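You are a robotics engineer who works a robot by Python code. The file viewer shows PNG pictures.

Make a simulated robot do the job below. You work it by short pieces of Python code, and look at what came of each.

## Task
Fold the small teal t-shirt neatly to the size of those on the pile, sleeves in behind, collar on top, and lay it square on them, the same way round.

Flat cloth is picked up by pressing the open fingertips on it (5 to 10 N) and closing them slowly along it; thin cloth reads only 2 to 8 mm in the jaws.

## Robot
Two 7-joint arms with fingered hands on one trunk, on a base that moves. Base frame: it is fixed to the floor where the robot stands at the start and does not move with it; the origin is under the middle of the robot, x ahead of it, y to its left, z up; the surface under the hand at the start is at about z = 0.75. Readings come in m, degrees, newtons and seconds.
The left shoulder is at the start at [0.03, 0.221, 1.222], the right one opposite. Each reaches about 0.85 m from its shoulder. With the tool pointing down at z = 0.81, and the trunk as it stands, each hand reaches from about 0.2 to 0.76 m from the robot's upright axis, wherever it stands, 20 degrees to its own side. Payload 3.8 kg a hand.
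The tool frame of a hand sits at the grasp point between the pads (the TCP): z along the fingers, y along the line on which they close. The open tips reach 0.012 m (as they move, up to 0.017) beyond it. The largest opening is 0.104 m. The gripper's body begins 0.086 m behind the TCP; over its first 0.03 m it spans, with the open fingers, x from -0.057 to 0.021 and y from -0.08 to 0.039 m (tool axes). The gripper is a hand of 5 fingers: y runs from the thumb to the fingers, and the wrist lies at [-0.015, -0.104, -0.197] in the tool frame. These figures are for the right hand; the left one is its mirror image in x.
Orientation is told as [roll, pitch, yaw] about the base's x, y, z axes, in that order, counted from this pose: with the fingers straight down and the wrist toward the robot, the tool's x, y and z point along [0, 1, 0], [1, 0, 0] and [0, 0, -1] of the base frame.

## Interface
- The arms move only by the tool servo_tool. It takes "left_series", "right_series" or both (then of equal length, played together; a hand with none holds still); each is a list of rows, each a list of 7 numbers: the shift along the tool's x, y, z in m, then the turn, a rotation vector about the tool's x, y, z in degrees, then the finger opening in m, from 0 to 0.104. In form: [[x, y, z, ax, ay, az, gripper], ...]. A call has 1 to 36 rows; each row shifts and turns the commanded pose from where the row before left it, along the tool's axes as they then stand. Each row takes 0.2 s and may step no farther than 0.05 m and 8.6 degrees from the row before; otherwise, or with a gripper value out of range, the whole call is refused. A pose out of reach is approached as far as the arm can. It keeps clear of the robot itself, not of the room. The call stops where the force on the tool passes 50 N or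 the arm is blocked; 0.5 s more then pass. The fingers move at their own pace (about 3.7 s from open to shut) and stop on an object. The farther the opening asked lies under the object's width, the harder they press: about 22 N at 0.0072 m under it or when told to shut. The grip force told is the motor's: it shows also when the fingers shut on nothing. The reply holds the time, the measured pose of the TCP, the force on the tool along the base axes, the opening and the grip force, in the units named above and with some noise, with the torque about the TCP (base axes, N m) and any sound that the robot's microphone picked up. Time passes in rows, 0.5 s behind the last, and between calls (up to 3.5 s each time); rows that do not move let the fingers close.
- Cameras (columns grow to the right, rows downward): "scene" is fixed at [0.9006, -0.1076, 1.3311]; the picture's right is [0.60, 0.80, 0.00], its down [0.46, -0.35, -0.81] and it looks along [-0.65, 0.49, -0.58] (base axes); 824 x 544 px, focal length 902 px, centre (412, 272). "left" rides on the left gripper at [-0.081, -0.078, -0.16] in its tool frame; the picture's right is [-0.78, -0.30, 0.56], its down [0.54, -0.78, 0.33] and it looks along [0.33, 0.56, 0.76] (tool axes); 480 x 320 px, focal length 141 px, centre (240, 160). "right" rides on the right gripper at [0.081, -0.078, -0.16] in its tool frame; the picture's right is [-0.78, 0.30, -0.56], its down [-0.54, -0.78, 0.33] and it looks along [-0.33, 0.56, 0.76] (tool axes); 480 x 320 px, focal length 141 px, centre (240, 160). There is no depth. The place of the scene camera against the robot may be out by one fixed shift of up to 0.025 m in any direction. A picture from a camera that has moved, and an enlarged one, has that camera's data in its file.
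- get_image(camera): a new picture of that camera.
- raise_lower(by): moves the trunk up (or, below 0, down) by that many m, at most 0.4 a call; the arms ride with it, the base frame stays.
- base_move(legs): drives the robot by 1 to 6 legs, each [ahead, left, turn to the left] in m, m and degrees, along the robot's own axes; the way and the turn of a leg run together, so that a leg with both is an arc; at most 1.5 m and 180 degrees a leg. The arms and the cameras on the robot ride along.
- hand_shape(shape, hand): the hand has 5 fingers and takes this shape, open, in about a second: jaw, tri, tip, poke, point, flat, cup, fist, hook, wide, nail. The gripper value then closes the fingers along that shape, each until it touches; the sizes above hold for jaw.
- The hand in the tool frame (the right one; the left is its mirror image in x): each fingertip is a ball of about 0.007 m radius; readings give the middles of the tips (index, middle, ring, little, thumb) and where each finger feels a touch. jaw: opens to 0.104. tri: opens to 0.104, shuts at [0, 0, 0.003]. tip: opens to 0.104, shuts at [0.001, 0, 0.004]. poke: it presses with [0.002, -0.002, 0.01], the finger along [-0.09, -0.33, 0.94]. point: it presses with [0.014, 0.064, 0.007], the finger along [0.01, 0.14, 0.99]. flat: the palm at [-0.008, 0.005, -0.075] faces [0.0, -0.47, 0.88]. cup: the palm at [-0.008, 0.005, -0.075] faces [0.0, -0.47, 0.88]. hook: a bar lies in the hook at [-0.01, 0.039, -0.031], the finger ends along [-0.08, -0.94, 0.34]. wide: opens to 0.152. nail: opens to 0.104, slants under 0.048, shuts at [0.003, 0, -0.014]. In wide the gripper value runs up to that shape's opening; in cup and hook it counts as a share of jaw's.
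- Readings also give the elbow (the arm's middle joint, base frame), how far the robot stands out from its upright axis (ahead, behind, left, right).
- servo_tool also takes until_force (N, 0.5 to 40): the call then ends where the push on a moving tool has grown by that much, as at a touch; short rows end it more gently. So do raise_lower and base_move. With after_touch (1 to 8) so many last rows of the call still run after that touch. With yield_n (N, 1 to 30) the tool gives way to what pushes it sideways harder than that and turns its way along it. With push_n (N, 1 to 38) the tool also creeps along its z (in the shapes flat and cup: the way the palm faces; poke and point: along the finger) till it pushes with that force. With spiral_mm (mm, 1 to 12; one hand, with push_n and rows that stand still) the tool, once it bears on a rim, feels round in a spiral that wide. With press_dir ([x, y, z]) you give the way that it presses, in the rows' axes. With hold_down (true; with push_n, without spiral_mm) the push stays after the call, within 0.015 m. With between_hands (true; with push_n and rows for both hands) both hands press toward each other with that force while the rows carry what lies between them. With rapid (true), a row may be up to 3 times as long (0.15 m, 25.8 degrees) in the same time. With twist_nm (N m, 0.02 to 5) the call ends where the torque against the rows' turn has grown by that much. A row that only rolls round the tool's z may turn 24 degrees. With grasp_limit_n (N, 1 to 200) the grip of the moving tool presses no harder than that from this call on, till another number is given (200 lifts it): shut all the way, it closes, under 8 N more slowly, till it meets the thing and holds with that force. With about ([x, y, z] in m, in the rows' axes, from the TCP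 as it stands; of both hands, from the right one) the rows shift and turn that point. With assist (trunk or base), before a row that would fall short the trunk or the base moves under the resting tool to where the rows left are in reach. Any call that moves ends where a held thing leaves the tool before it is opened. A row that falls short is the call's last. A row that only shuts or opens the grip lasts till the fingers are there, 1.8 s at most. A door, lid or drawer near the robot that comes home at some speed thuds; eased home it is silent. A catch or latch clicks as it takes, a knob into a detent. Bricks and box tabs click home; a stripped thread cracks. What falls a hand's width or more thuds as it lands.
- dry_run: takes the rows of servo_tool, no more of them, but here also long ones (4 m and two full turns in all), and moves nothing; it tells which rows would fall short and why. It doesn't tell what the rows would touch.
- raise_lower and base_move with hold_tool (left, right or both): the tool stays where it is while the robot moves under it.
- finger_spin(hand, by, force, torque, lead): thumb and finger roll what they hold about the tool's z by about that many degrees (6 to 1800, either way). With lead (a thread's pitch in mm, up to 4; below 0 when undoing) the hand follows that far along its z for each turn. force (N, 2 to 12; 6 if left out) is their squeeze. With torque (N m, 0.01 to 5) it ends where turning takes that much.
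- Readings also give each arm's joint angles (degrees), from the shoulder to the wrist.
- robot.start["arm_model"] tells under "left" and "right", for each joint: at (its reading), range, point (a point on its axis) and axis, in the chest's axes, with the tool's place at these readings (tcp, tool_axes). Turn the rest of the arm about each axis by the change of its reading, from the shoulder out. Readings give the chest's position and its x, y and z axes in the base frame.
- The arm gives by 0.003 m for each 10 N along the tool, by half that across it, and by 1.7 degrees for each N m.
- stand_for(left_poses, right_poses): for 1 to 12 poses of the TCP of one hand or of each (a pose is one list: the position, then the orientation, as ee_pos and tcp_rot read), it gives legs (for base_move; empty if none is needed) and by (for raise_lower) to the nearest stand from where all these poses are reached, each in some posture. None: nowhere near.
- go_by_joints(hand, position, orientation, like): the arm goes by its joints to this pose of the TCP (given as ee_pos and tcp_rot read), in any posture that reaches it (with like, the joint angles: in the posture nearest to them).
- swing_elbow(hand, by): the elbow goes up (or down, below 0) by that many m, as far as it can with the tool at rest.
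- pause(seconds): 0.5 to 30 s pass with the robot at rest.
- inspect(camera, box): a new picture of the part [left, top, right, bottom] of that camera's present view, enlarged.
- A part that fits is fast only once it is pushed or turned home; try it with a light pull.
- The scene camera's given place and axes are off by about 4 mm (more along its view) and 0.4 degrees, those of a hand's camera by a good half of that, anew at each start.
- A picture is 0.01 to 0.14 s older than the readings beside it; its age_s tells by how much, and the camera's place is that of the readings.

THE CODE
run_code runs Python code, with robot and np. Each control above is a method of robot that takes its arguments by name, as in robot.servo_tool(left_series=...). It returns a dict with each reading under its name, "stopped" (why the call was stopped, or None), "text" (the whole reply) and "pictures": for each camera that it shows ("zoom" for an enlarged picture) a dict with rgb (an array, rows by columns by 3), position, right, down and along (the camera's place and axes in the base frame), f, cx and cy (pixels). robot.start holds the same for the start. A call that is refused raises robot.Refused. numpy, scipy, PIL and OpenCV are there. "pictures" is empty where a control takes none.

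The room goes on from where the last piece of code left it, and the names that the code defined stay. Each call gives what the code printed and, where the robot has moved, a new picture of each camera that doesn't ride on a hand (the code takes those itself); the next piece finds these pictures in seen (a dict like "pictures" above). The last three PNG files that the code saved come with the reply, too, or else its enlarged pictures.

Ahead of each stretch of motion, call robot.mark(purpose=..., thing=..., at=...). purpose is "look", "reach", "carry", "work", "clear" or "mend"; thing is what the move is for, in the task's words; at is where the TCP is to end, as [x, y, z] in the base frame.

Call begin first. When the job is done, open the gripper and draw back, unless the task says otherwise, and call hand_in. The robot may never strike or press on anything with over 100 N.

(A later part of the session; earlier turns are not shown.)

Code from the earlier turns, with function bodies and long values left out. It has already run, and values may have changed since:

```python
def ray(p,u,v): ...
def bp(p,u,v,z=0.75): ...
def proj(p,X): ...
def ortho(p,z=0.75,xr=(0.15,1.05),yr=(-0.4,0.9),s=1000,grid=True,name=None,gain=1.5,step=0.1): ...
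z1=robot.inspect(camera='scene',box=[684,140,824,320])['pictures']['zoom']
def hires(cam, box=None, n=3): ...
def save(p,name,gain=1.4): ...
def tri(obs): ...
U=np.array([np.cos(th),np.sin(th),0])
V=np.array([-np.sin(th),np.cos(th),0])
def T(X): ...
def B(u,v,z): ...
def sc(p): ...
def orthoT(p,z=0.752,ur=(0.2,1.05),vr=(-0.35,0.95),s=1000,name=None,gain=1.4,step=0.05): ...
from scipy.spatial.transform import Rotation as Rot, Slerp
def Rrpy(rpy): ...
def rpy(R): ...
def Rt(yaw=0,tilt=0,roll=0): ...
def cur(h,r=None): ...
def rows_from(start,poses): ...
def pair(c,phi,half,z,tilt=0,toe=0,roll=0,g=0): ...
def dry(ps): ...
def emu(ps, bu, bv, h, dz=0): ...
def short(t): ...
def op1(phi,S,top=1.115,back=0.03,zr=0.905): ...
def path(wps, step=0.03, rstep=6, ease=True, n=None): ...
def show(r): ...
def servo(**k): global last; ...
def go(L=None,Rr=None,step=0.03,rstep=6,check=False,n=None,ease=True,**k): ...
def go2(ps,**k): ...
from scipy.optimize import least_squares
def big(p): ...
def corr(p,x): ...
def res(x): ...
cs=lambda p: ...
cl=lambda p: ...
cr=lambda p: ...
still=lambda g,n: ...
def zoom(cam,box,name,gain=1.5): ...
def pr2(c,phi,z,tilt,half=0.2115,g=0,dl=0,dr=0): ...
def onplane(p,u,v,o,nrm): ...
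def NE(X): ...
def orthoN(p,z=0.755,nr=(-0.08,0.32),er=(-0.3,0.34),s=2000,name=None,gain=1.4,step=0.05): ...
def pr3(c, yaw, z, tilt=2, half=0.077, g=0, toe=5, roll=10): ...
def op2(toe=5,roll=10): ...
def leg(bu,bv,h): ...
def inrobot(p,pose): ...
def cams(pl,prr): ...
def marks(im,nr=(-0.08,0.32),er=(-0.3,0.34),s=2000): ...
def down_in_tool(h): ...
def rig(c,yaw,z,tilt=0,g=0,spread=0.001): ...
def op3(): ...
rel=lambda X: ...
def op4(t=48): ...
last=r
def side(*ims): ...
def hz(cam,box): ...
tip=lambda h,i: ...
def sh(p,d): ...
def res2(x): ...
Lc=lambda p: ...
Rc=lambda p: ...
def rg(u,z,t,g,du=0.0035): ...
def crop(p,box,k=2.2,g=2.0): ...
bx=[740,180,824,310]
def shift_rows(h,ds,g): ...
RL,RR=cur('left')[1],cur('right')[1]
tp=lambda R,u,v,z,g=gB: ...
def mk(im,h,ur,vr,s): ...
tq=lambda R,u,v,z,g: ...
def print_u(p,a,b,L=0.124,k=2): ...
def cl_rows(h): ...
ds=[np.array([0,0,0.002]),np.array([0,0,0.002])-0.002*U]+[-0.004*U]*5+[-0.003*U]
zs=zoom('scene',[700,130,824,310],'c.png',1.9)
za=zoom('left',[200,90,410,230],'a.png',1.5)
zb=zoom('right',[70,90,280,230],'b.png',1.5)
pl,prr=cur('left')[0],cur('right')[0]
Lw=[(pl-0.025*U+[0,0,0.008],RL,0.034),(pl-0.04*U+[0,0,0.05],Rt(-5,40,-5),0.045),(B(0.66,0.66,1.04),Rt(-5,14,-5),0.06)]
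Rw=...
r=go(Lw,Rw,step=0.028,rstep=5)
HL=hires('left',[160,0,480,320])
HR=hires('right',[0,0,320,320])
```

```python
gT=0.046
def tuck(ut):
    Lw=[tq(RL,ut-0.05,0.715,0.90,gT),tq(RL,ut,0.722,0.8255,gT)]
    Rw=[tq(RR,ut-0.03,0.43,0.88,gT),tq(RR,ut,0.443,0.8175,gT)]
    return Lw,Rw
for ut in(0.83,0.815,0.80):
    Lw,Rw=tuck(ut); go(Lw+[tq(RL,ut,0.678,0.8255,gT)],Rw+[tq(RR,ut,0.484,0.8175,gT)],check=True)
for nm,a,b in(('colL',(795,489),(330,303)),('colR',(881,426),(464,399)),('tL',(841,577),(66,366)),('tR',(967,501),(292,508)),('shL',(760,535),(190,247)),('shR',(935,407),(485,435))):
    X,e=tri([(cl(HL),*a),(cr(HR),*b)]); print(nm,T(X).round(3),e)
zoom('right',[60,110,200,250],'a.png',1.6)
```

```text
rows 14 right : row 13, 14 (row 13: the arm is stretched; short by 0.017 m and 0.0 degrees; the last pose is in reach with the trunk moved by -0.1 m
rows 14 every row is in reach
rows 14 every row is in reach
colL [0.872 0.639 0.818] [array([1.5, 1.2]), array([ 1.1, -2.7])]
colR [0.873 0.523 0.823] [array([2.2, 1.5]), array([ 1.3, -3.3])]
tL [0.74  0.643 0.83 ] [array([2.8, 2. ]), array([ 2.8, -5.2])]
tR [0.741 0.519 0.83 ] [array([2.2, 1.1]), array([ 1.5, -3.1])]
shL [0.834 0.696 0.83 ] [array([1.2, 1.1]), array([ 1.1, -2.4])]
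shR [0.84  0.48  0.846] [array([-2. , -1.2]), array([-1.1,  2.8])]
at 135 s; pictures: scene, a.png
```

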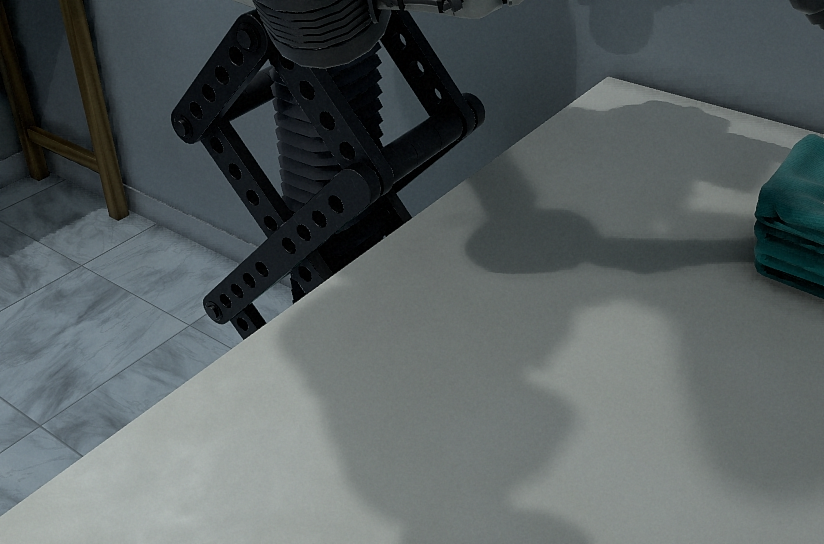

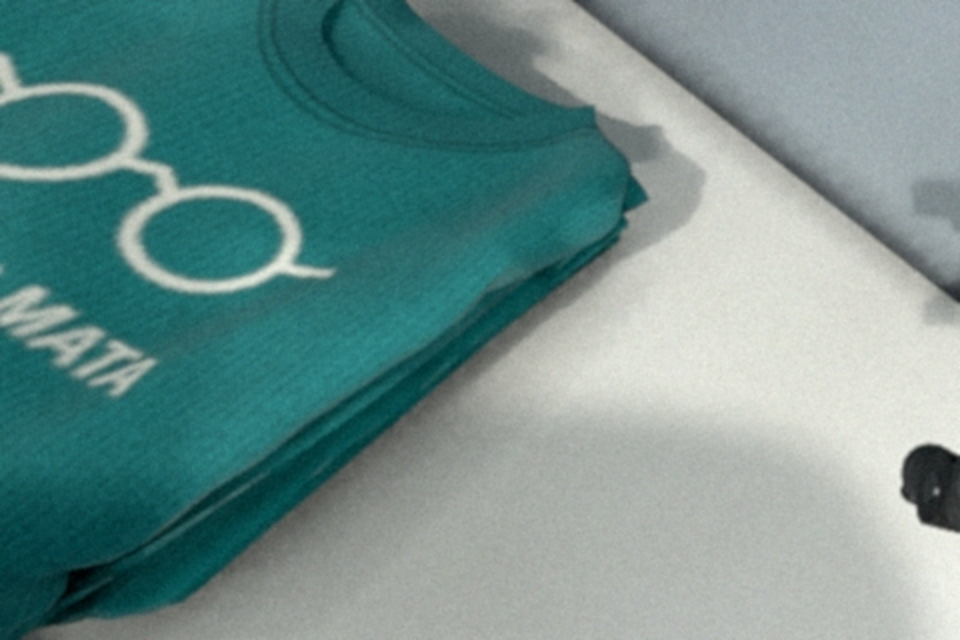

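```python
ut=0.815
Lw=[tq(RL,ut-0.04,0.712,0.90,gT),tq(RL,ut,0.722,0.8255,gT)]
Rw=[tq(RR,ut-0.02,0.425,0.875,gT),tq(RR,ut,0.447,0.8175,gT)]
robot.mark(purpose='reach',thing='small teal t-shirt',at=list(Lw[-1][0]))
r=go(Lw,Rw,step=0.025,rstep=5); print(r['stands out'],T(r['left_elbow']),T(tip('left',4)),T(tip('right',4)))
za=zoom('left',[200,70,440,230],'a.png',1.5);zb=zoom('right',[40,70,280,230],'b.png',1.5)
```

```text
rows 15 every row is in reach
t 137.5 stopped stopped in row 13 (left hand): the arm was blocked; the commanded pose is now the measured one
left uvz [0.8035 0.71   0.9071] rot [-5.9, -48.7, 10.8] F [-0.6, -1.3, -1.6] gap 0.046 gf 0.0 q [34.0, 29.3, -30.0, 67.4, 62.4, 0.8, -20.2]
right uvz [0.8172 0.4356 0.8852] rot [2.8, -45.5, 26.1] F [-0.4, -0.1, -0.7] gap 0.046 gf 0.0 q [40.1, 7.6, -40.5, 59.8, -51.9, -19.4, 83.6]
[0.76, 0.36, 0.42, 0.32] [0.27076904 0.80766813 1.008     ] [0.78444853 0.71116318 0.88110769] [0.79805596 0.43270082 0.86078584]
at 138 s; pictures: scene, a.png, b.png
```

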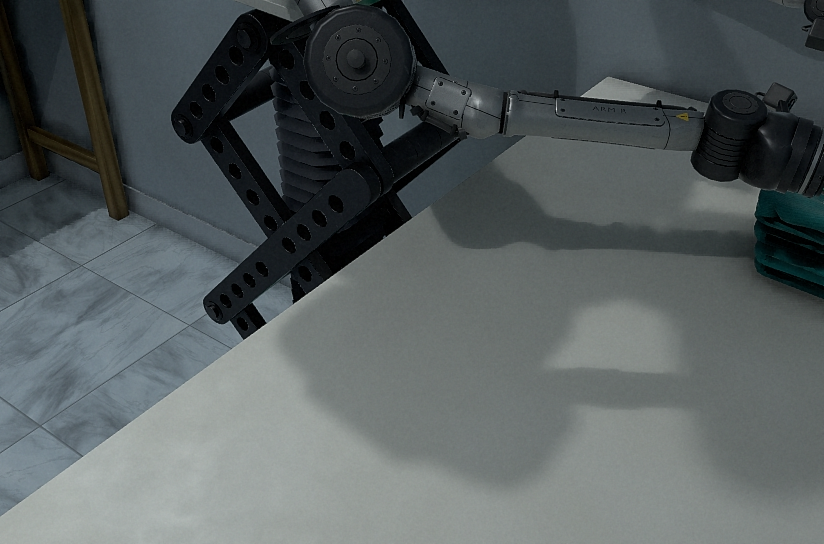

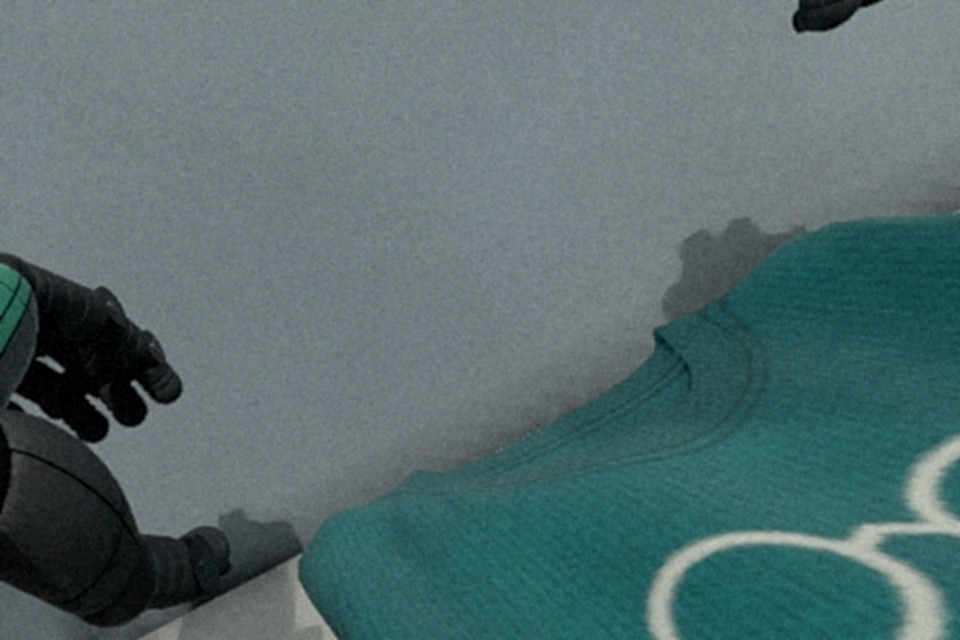

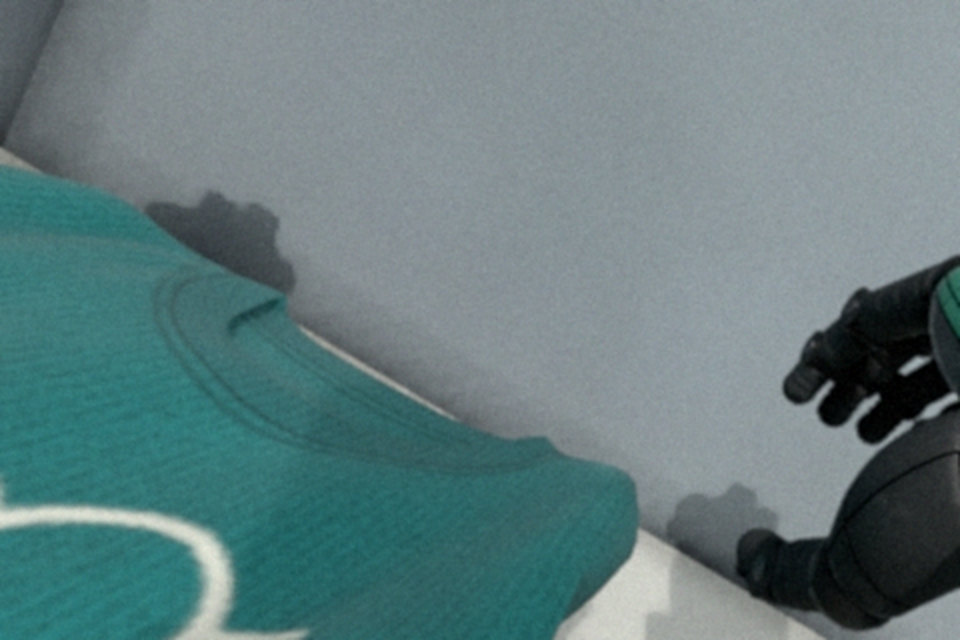

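```python
print(last['text'])
robot.mark(purpose='mend',thing='small teal t-shirt',at=list(cur('left')[0]))
r=robot.swing_elbow(hand='left',by=-0.035); last=r; show(r); print(r['stands out'],T(r['left_elbow']),r['robot x, y, heading'],r['text'][-200:])
```

```text
clock: 137.5
left_ee_pos: [0.5719, 0.907, 0.9071]
left_tcp_rot: [-5.9, -48.7, 10.8]
left_contact_force: [-0.6, -1.3, -1.6]
left_moment: [0.05, -0.27, 0.19]
left_finger_gap: 0.046
left_gripper_force: 0.0
left_shape: jaw
left_fingertips: [[-0.0063, 0.0302, 0.0039], [0.0115, 0.0308, 0.0037], [0.0271, 0.0311, -0.0005], [0.0423, 0.0337, -0.0117], [-0.0004, -0.0321, 0.0029]]
left_joint angles: [34.0, 29.3, -30.0, 67.4, 62.4, 0.8, -20.2]
left_elbow: [0.0332, 0.8512, 1.008]
right_ee_pos: [0.6621, 0.6475, 0.8852]
right_tcp_rot: [2.8, -45.5, 26.1]
right_contact_force: [-0.4, -0.1, -0.7]
right_moment: [0.06, -0.12, -0.02]
right_finger_gap: 0.046
right_gripper_force: 0.0
right_shape: jaw
right_fingertips: [[0.0058, 0.0296, 0.0041], [-0.0109, 0.03, 0.0047], [-0.0268, 0.0309, 0.0002], [-0.0415, 0.0316, -0.0112], [0.0002, -0.031, 0.0033]]
right_joint angles: [40.1, 7.6, -40.5, 59.8, -51.9, -19.4, 83.6]
right_elbow: [0.2519, 0.301, 0.9989]
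left joints allow a turn about the tool's z of: [0.0, 0.0]
right joints allow a turn about the tool's z of: [100.0, -100.0]
the left forearm leant on something, up to 38 N
trunk travel left (down, up): [-0.296, 0.161]
robot x, y, heading: [-0.0285, 0.4639, 18.3]
stands out: [0.76, 0.36, 0.42, 0.32]
chest position: [-0.0416, 0.4568, 1.2245]
chest axes: [[0.9476, 0.3118, -0.069], [-0.3125, 0.9499, 0.0004], [0.0657, 0.0212, 0.9976]]
stops so far: 1
stopped in row 13 (left hand): the arm was blocked; the commanded pose is now the measured one
t 138.0 stopped None
left uvz [0.8036 0.7094 0.9064] rot [-6.0, -48.7, 10.8] F [-0.7, -1.5, -2.0] gap 0.046 gf 0.0 q [34.0, 29.1, -30.0, 67.4, 62.3, 0.8, -20.2]
right uvz [0.8178 0.4354 0.8853] rot [2.8, -45.5, 26.1] F [-0.2, -0.1, -0.8] gap 0.046 gf 0.0 q [40.1, 7.6, -40.4, 59.8, -52.0, -19.4, 83.6]
[0.76, 0.36, 0.42, 0.32] [0.27033626 0.80654443 1.008     ] [-0.0285, 0.4637, 18.3] , 0.4637, 18.3]
stands out: [0.76, 0.36, 0.42, 0.32]
chest position: [-0.0413, 0.4572, 1.2245]
chest axes: [[0.9477, 0.3115, -0.0694], [-0.3123, 0.95, 0.0001], [0.066, 0.0216, 0.9976]]
stops so far: 1
at 138 s; pictures: scene
```

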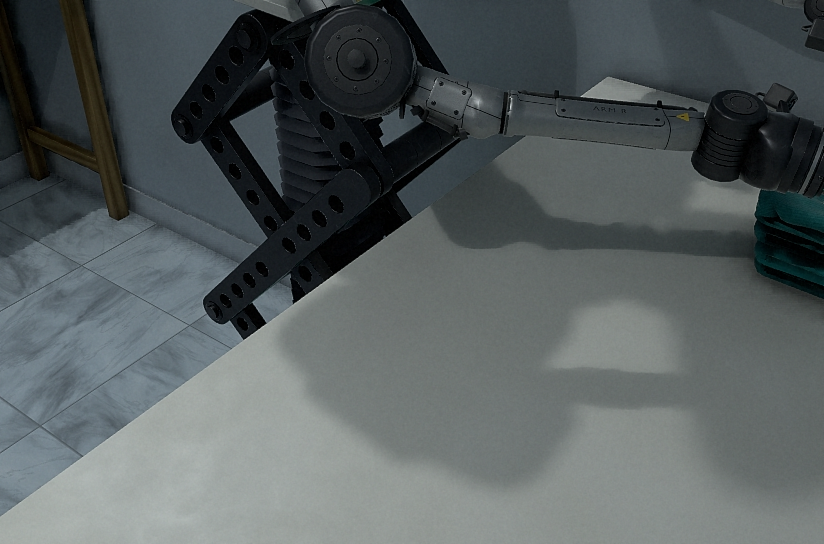

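```python
print([l for l in last['text'].split('\n') if not l.startswith(('left_','right_'))])
AM=robot.start['arm_model']
def fk(h,q,r=None):
    r=r or last; m=AM[h]; Tm=np.eye(4); pts=[]
    for i in range(7):
        pts.append((Tm@np.r_[m['point'][i],1])[:3])
        R=Rot.from_rotvec(np.array(m['axis'][i])*np.radians(q[i]-m['at'][i])).as_matrix(); A=np.eye(4); A[:3,:3]=R; A[:3,3]=np.array(m['point'][i])-R@m['point'][i]; Tm=Tm@A
    C=np.array(r['chest axes']).T; c=np.array(r['chest position'])
    return c+C@(Tm@np.r_[m['tcp'],1])[:3], C@Tm[:3,:3]@np.array(m['tool_axes']).T, [c+C@p for p in pts]
q=np.array(last['left_joint angles']); p,R,pts=fk('left',q); print(T(p),T(last['left_ee_pos']),rpy(R),[T(a).round(3) for a in pts])
def ik(h,P_,R_,q0,ev=None):
    m=AM[h]; lo,hi=np.array(m['range']).T
    def f(q):
        p,R,pts=fk(h,q); e=[*(p-P_)*1000,*Rot.from_matrix(R.T@R_).as_rotvec(degrees=True)*3,*(q-q0)*0.002]
        if ev is not None: e.append((T(pts[3])[1]-ev)*300)
        return e
    s=least_squares(f,np.clip(q0,lo+.1,hi-.1),bounds=(lo,hi)); return s.x,np.linalg.norm(s.fun[:6]),T(fk(h,s.x)[2][3])
for t in(48,40,34):
  Rn=Rrpy([-5.6,-t,10.7])
  for ev in(0.80,0.77,0.74,0.71):
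    P_=tq(Rn,0.815,0.72,0.8255,gT)[0]; a,e,el=ik('left',P_,Rn,q,ev); print(t,ev,a.round(0),round(e,1),el.round(3))
```

```text
['clock: 138.0', 'left hand out of reach, approached as far as the arm can: row 1', 'trunk travel left (down, up): [-0.296, 0.161]', 'robot x, y, heading: [-0.0285, 0.4637, 18.3]', 'stands out: [0.76, 0.36, 0.42, 0.32]', 'chest position: [-0.0413, 0.4572, 1.2245]', 'chest axes: [[0.9477, 0.3115, -0.0694], [-0.3123, 0.95, 0.0001], [0.066, 0.0216, 0.9976]]', 'stops so far: 1']
[0.80339351 0.70845302 0.90654905] [0.80359689 0.70937003 0.9064    ] [ -6.00256214 -48.6838921   10.77490672] [array([0.123, 0.604, 1.222]), array([0.121, 0.673, 1.222]), array([0.158, 0.716, 1.156]), array([0.27 , 0.807, 1.008]), array([0.374, 0.806, 0.976]), array([0.593, 0.765, 0.957]), array([0.647, 0.755, 0.953])]
48 0.8 [ 62.  29. -91.  40.  86.  27.   2.] 0.6 [0.345 0.797 1.079]
48 0.77 [ 45.  22. -38.  40.  14.  15.  30.] 0.0 [0.319 0.77  1.028]
48 0.74 [ 41.  13. -13.  40. -39.  17.  59.] 0.0 [0.314 0.74  1.011]
48 0.71 [ 41.   5.   9.  40. -72.  23.  71.] 0.0 [0.317 0.71  1.007]
40 0.8 [ 61.  30. -81.  42.  80.  13.   1.] 0.0 [0.344 0.8   1.08 ]
40 0.77 [ 46.  21. -35.  42. 140.  -7. -98.] 0.0 [0.323 0.77  1.032]
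40 0.74 [ 43.  13. -12.  42.  97. -14. -78.] 0.0 [0.32  0.74  1.017]
40 0.71 [ 42.   5.   8.  42.  78. -21. -79.] 0.0 [0.323 0.71  1.012]
34 0.8 [ 67.  30. -91.  41.  91.   8.  -1.] 0.2 [0.356 0.799 1.099]
34 0.77 [ 49.  21. -36.  41.  88.  -9. -45.] 0.0 [0.332 0.77  1.042]
34 0.74 [ 45.  13. -12.  41.  71. -17. -51.] 0.0 [0.329 0.74  1.026]
34 0.71 [ 45.   5.   8.  41.  59. -24. -60.] 0.0 [0.332 0.71  1.022]
at 138 s; pictures: none, as the robot has not moved
```

```python
RL2=Rrpy([-5.6,-34,10.7])
P_=tq(RL2,0.812,0.724,0.868,gT)[0]; a,e,el=ik('left',P_,RL2,q,0.73); print(a.round(1),e,el)
ok=True
for s in np.linspace(0,1,6):
    p,R,pts=fk('left',q+(a-q)*s); thb=T(p+R@np.array([0,-0.031,0.003])); print(round(s,1),thb.round(3),T(pts[3]).round(3),T(pts[4]).round(3)); ok&=thb[2]>0.855 and T(pts[3])[1]<0.808
if ok:
    robot.mark(purpose='mend',thing='small teal t-shirt',at=list(P_))
    r=robot.go_by_joints(hand='left',position=list(map(float,P_)),orientation=[-5.6,-34,10.7],like=list(map(float,a))); last=r; show(r)
    print(r['stands out'],T(r['left_elbow']),[l for l in r['text'].split('\n') if not l.startswith(('left_','right_'))])
```

```text
[ 41.7  10.1  -1.1  53.1  48.5 -26.3 -37.7] 0.00013533000680117856 [0.31873635 0.73000137 1.01277224]
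0.0 [0.785 0.71  0.881] [0.27  0.807 1.008] [0.374 0.806 0.976]
0.2 [0.799 0.721 0.888] [0.281 0.792 1.007] [0.386 0.796 0.978]
0.4 [0.808 0.73  0.89 ] [0.292 0.777 1.007] [0.397 0.785 0.981]
0.6 [0.813 0.734 0.886] [0.301 0.761 1.008] [0.407 0.774 0.983]
0.8 [0.814 0.732 0.878] [0.31  0.746 1.01 ] [0.415 0.761 0.984]
1.0 [0.811 0.724 0.867] [0.319 0.73  1.013] [0.423 0.747 0.986]
t 139.5 stopped None
left uvz [0.8354 0.7224 0.8865] rot [-5.6, -33.9, 10.7] F [-0.5, -1.0, -1.0] gap 0.046 gf 0.1 q [41.7, 10.6, -1.8, 53.3, 48.6, -26.2, -36.9]
right uvz [0.8178 0.4356 0.8848] rot [2.8, -45.5, 26.1] F [-0.4, -0.1, -0.7] gap 0.046 gf 0.2 q [40.1, 7.5, -40.4, 59.7, -52.1, -19.3, 83.7]
[0.79, 0.36, 0.36, 0.32] [0.31826856 0.73209912 1.0129    ] ['clock: 139.5', 'trunk travel left (down, up): [-0.296, 0.161]', 'robot x, y, heading: [-0.0285, 0.4637, 18.3]', 'stands out: [0.79, 0.36, 0.36, 0.32]', 'chest position: [-0.0411, 0.4574, 1.2241]', 'chest axes: [[0.9477, 0.3115, -0.0696], [-0.3123, 0.95, -0.0001], [0.0661, 0.0219, 0.9976]]', 'stops so far: 1']
at 139 s; pictures: scene
```

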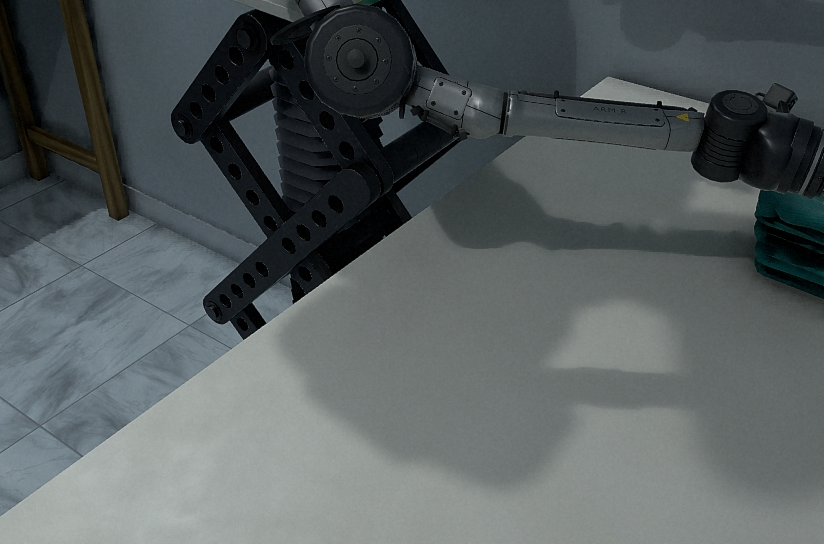

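```python
robot.mark(purpose='reach',thing='small teal t-shirt',at=list(tq(RL2,ut,0.724,0.8255,gT)[0]))
r=go([tq(RL2,ut,0.724,0.8255,gT)],[tq(RR,ut,0.447,0.8175,gT)],step=0.012)
note=lambda r:print(r['stands out'],'elbow',T(r['left_elbow']).round(3),[l for l in r['text'].split('\n') if 'lean' in l or 'stopped' in l],T(tip('left',4)).round(4),T(tip('right',4)).round(4),T(r['left_contact_force']).round(1),T(r['right_contact_force']).round(1))
note(r)
za=zoom('left',[200,70,440,230],'a.png',1.5);zb=zoom('right',[40,70,280,230],'b.png',1.5)
a=mk(orthoT(cl(za),z=0.829,ur=(0.7,0.9),vr=(0.6,0.75),s=4000,gain=1.9,step=0.01),'left',(0.7,0.9),(0.6,0.75),4000)
b=mk(orthoT(cr(zb),z=0.821,ur=(0.7,0.9),vr=(0.42,0.57),s=4000,gain=1.9,step=0.01),'right',(0.7,0.9),(0.42,0.57),4000)
side(a,b).save('c.png')
```

```text
rows 7 every row is in reach
t 141.3 stopped None
left uvz [0.8389 0.7215 0.8446] rot [-5.7, -34.2, 10.6] F [-0.6, -1.4, -1.3] gap 0.046 gf 0.1 q [44.9, 11.5, -7.1, 40.8, 69.5, -19.0, -54.9]
right uvz [0.8343 0.4493 0.8415] rot [2.8, -45.6, 26.1] F [-0.3, -0.3, -0.4] gap 0.046 gf 0.0 q [47.1, 0.3, -44.9, 37.4, -88.4, -18.3, 124.2]
[0.79, 0.36, 0.36, 0.32] elbow [0.329 0.734 1.024] [] [0.814  0.7233 0.8242] [0.8152 0.4464 0.8171] [-1.  -1.2 -1.3] [-0.4 -0.2 -0.4]
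at 141 s; pictures: scene, a.png, b.png, c.png
```

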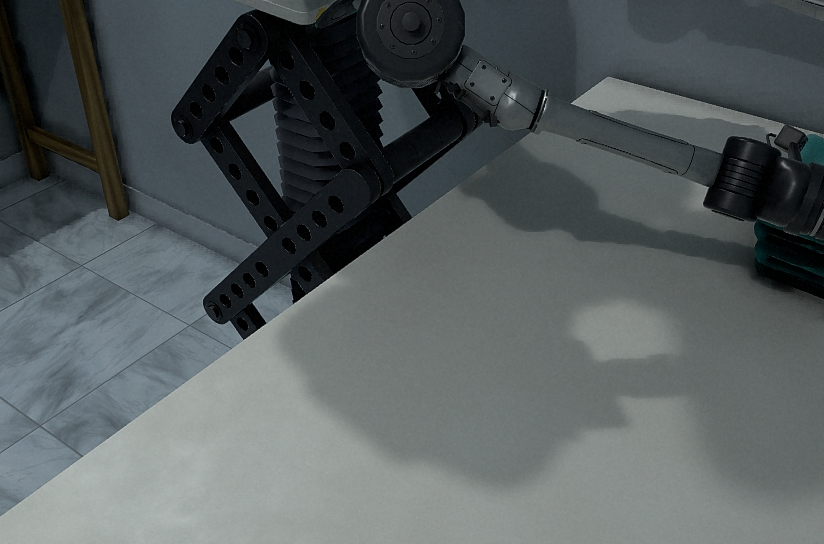

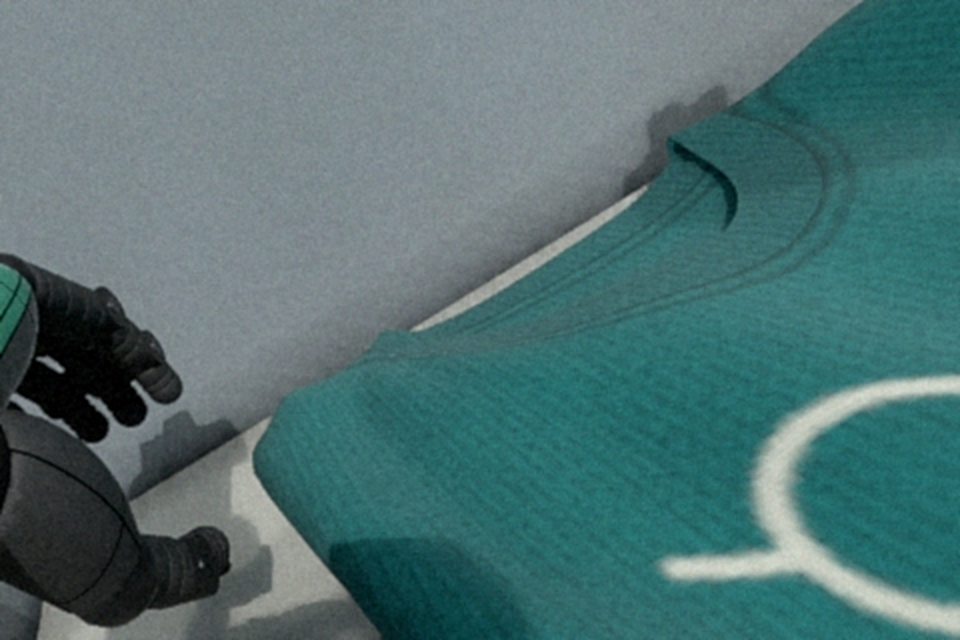

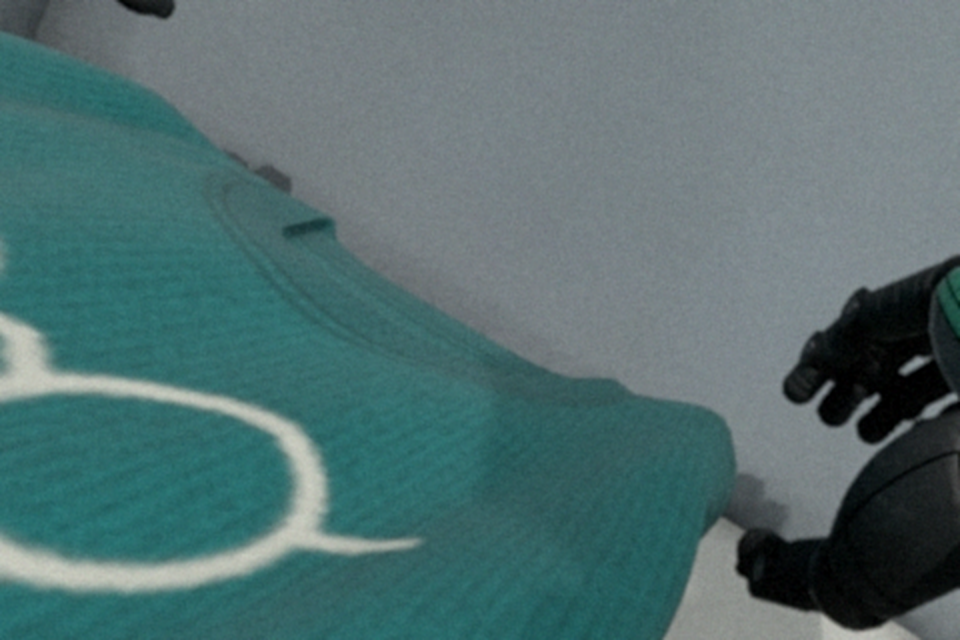

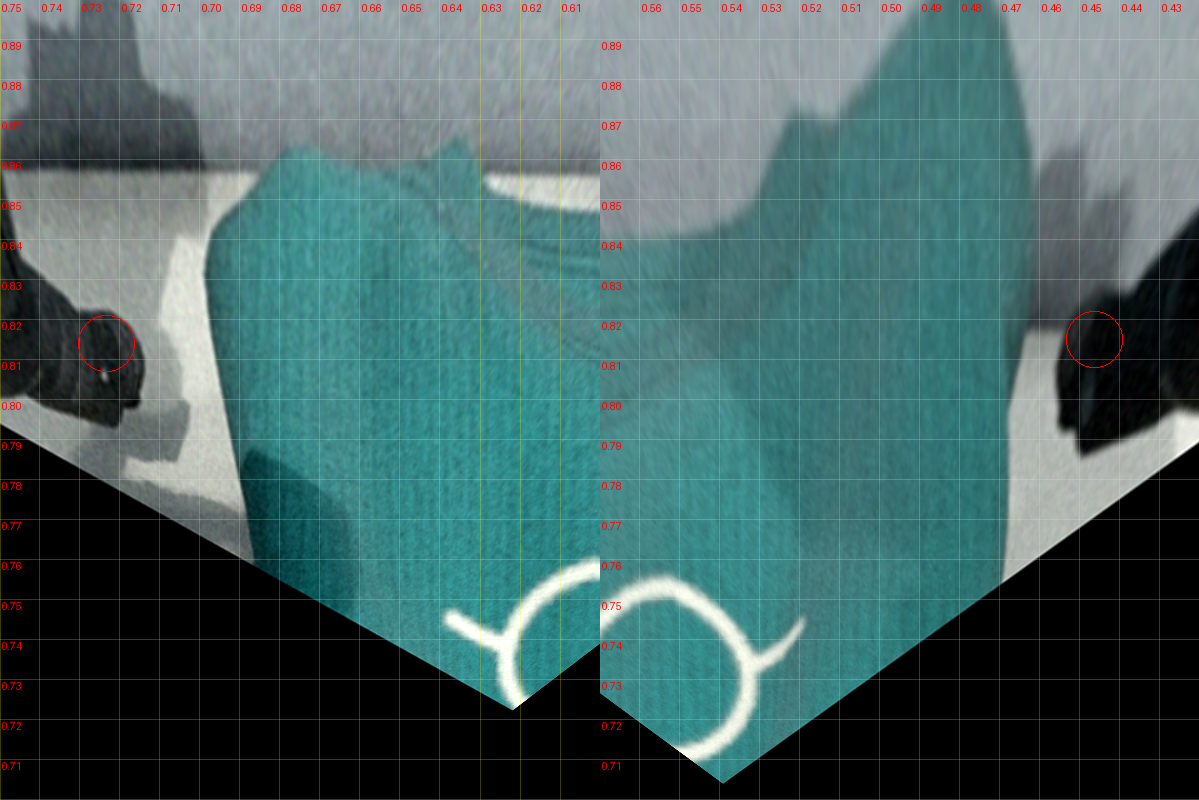

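```python
Ld=[-0.008*V]+[-0.0051*V]*8; Rd=[0.0*V]+[0.0045*V]*8
sL,sR=shift_rows('left',Ld,gT),shift_rows('right',Rd,gT)
t=short(robot.dry_run(left_series=sL,right_series=sR)['text']); print(t)
if 'every row' in t:
    robot.mark(purpose='work',thing='small teal t-shirt',at=list(cur('left')[0]-0.049*V))
    r=servo(left_series=sL,right_series=sR,until_force=2.0); note(r)
za=zoom('left',[200,70,440,230],'a.png',1.5);zb=zoom('right',[40,70,280,230],'b.png',1.5)
```

```text
every row is in reach
t 143.9 stopped stopped in row 9 (left hand): the force on the tool changed by as much as was asked; the commanded pose now lies on the row's line, as far along as the tool got
left uvz [0.8385 0.6784 0.8446] rot [-5.6, -34.0, 10.7] F [-0.6, -0.9, -1.3] gap 0.0462 gf 0.0 q [43.0, 7.7, -7.7, 44.6, 55.2, -17.0, -42.2]
right uvz [0.834  0.4802 0.8396] rot [2.8, -45.6, 26.2] F [-0.6, -0.4, -0.9] gap 0.046 gf 0.1 q [53.2, -4.2, -57.3, 27.3, -84.6, -23.2, 132.6]
[0.79, 0.36, 0.35, 0.32] elbow [0.326 0.714 1.016] ["stopped in row 9 (left hand): the force on the tool changed by as much as was asked; the commanded pose now lies on the row's line, as far along as the tool got"] [0.8146 0.6797 0.8255] [0.8149 0.4773 0.8152] [-0.8 -0.7 -1.3] [-0.7 -0.2 -0.9]
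at 144 s; pictures: scene, a.png, b.png
```

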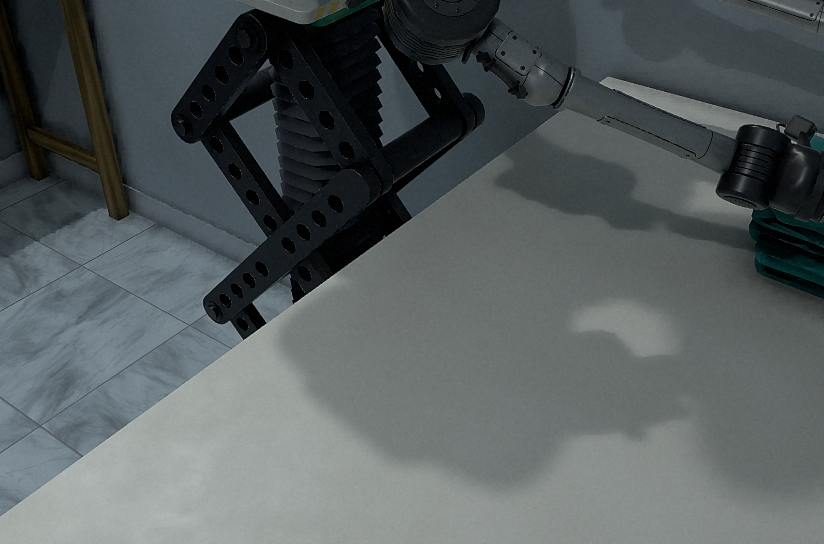

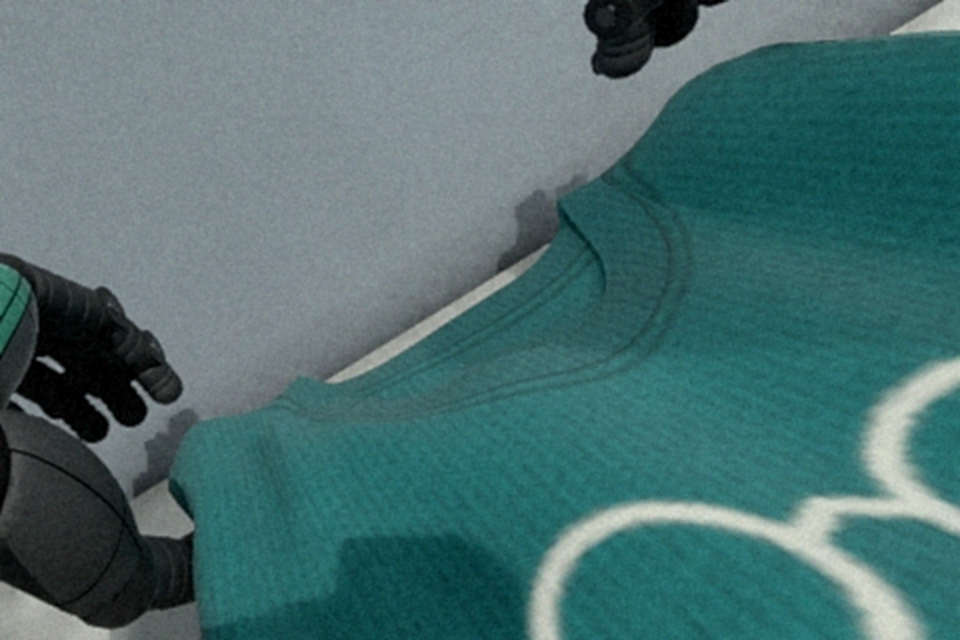

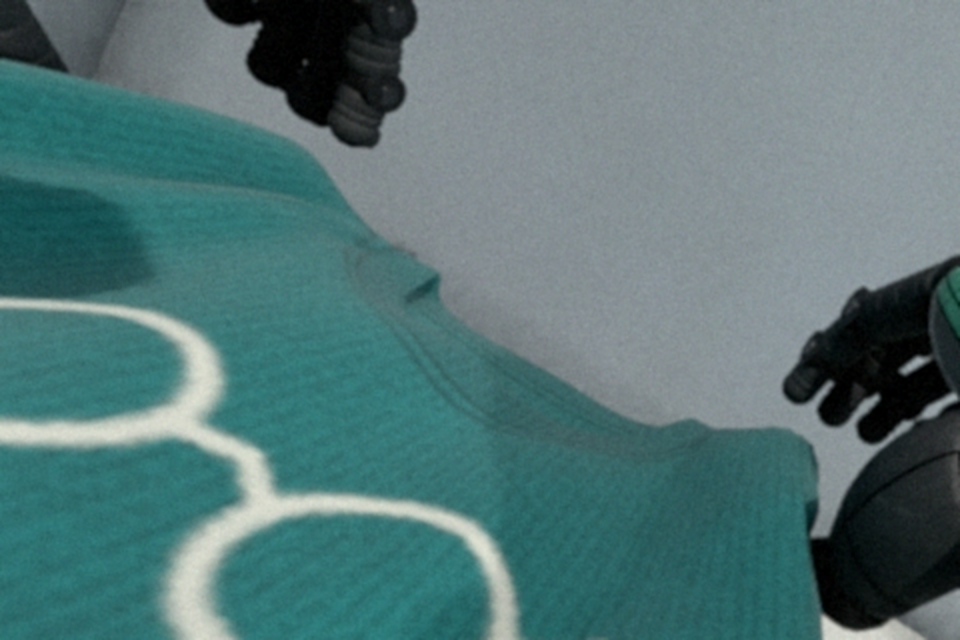

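```python
zs=zoom('scene',[700,130,824,310],'c.png',1.9); side(crop(z1,bx),crop(zs,bx,g=3)).save('c.png')
HL=hires('left',[160,0,480,320]); HR=hires('right',[0,0,320,320]); save(HL,'a.png',1.3); save(HR,'b.png',1.3)
```

```text
at 144 s; pictures: c.png, a.png, b.png
```

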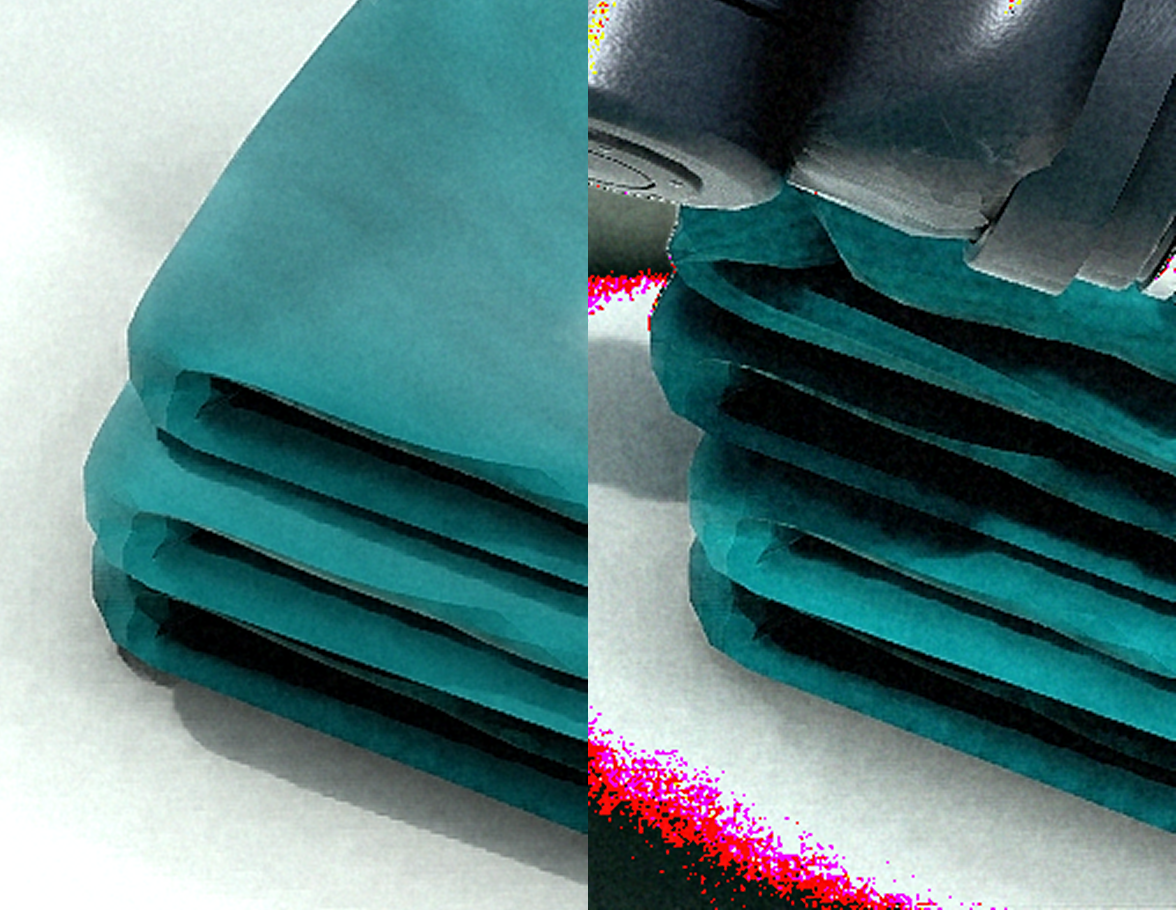

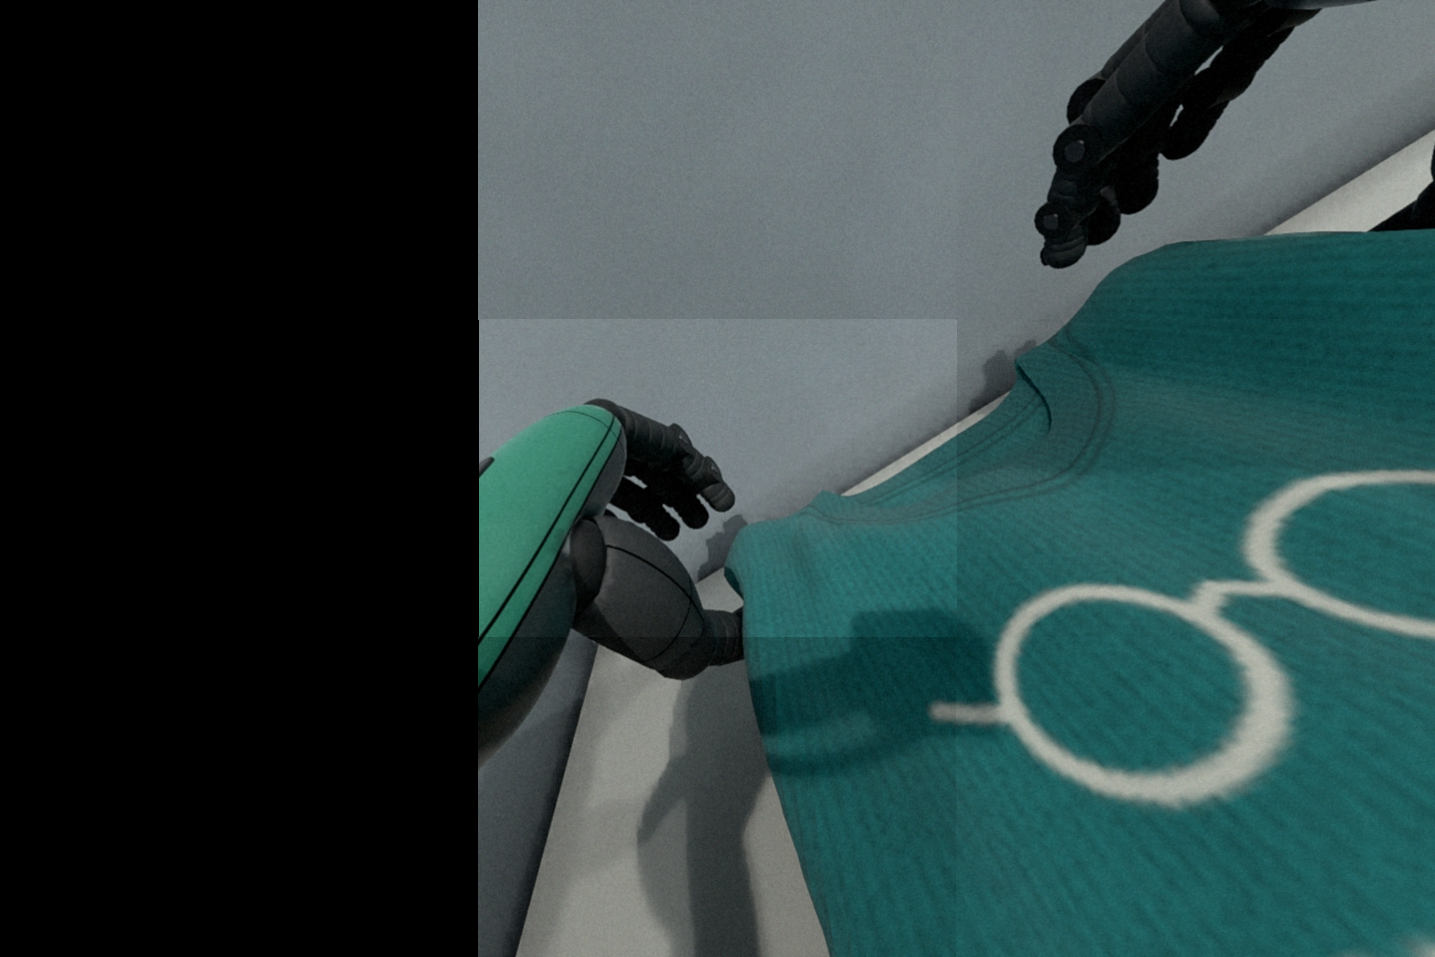

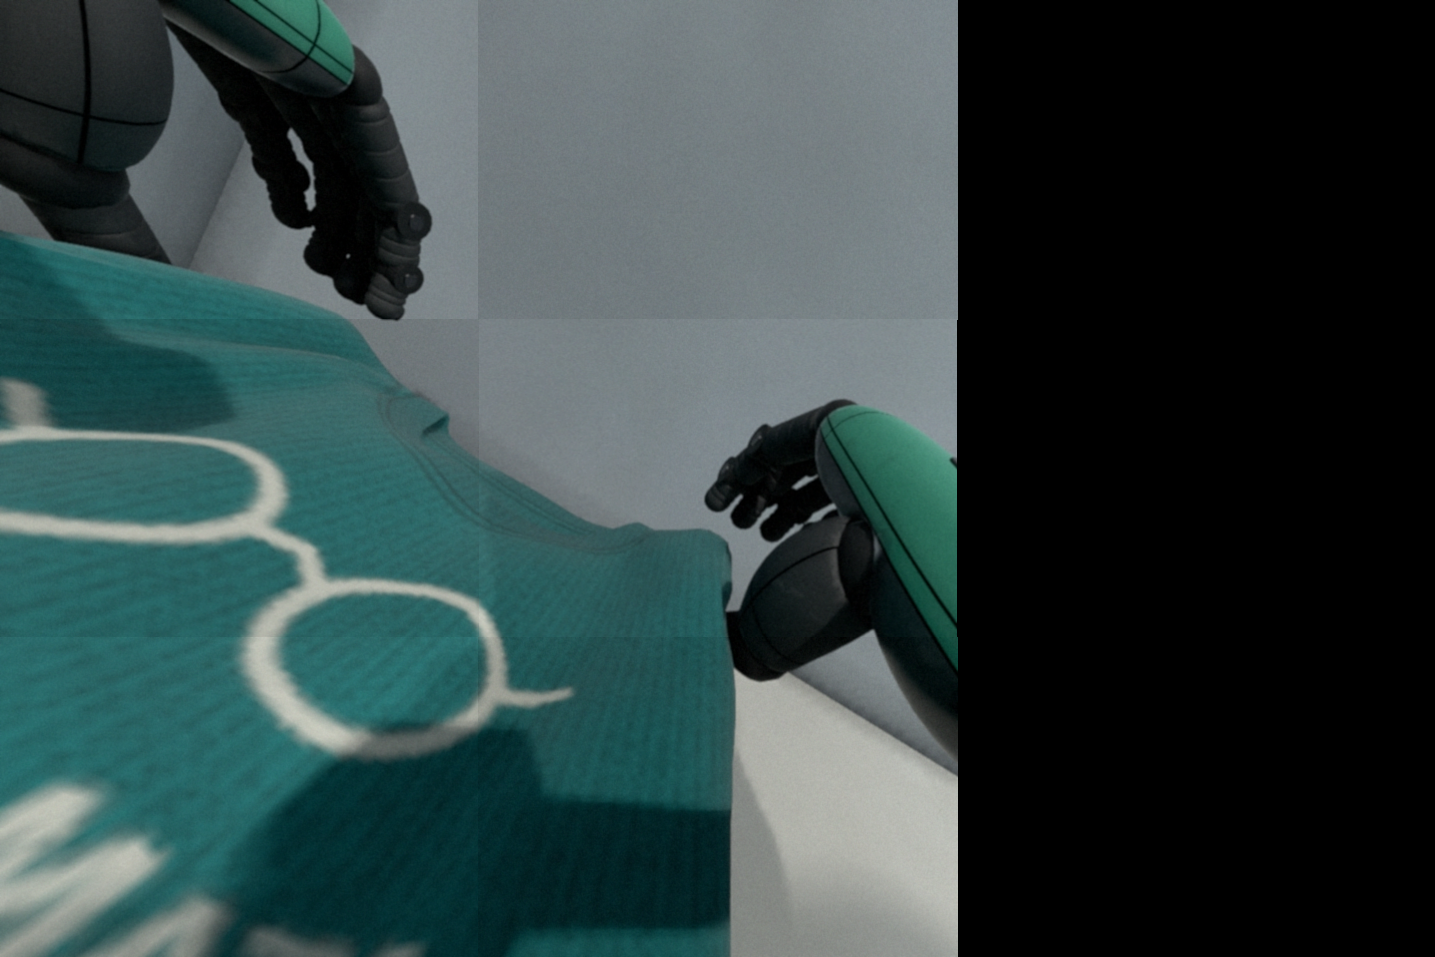

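```python
robot.mark(purpose='mend',thing='top shirt of the pile',at=list(tq(RR,0.795,0.452,0.801,gT)[0]))
r=go([tq(RL2,0.813,0.70,0.8255,gT),tq(RL2,0.81,0.724,0.83,gT)],[tq(RR,0.812,0.456,0.814,gT),tq(RR,0.795,0.450,0.801,gT)],step=0.008); note(r)
za=zoom('left',[200,70,440,230],'a.png',1.5);zb=zoom('right',[40,70,280,230],'b.png',1.5)
a=mk(orthoT(cl(za),z=0.829,ur=(0.7,0.9),vr=(0.6,0.75),s=4000,gain=1.9,step=0.01),'left',(0.7,0.9),(0.6,0.75),4000)
b=mk(orthoT(cr(zb),z=0.821,ur=(0.7,0.9),vr=(0.42,0.57),s=4000,gain=1.9,step=0.01),'right',(0.7,0.9),(0.42,0.57),4000)
side(a,b).save('a.png')
zs=zoom('scene',[700,130,824,310],'c.png',1.9); side(crop(z1,bx),crop(zs,bx,g=2.5)).save('c.png')
```

```text
rows 9 every row is in reach
t 146.3 stopped None
left uvz [0.834  0.7225 0.8483] rot [-5.6, -34.1, 10.6] F [-1.0, -1.3, -0.8] gap 0.0462 gf 0.0 q [43.1, 12.3, -7.6, 44.4, 65.6, -19.5, -49.8]
right uvz [0.8144 0.4539 0.825 ] rot [2.9, -45.5, 25.6] F [-0.6, -0.2, -0.6] gap 0.046 gf 0.2 q [47.6, 4.4, -59.1, 41.3, -74.9, -25.5, 123.7]
[0.79, 0.36, 0.36, 0.32] elbow [0.322 0.738 1.019] [] [0.8099 0.7248 0.8282] [0.7952 0.4511 0.8006] [-1.3 -1.  -0.8] [-0.6 -0.  -0.6]
at 146 s; pictures: scene, b.png, a.png, c.png
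```

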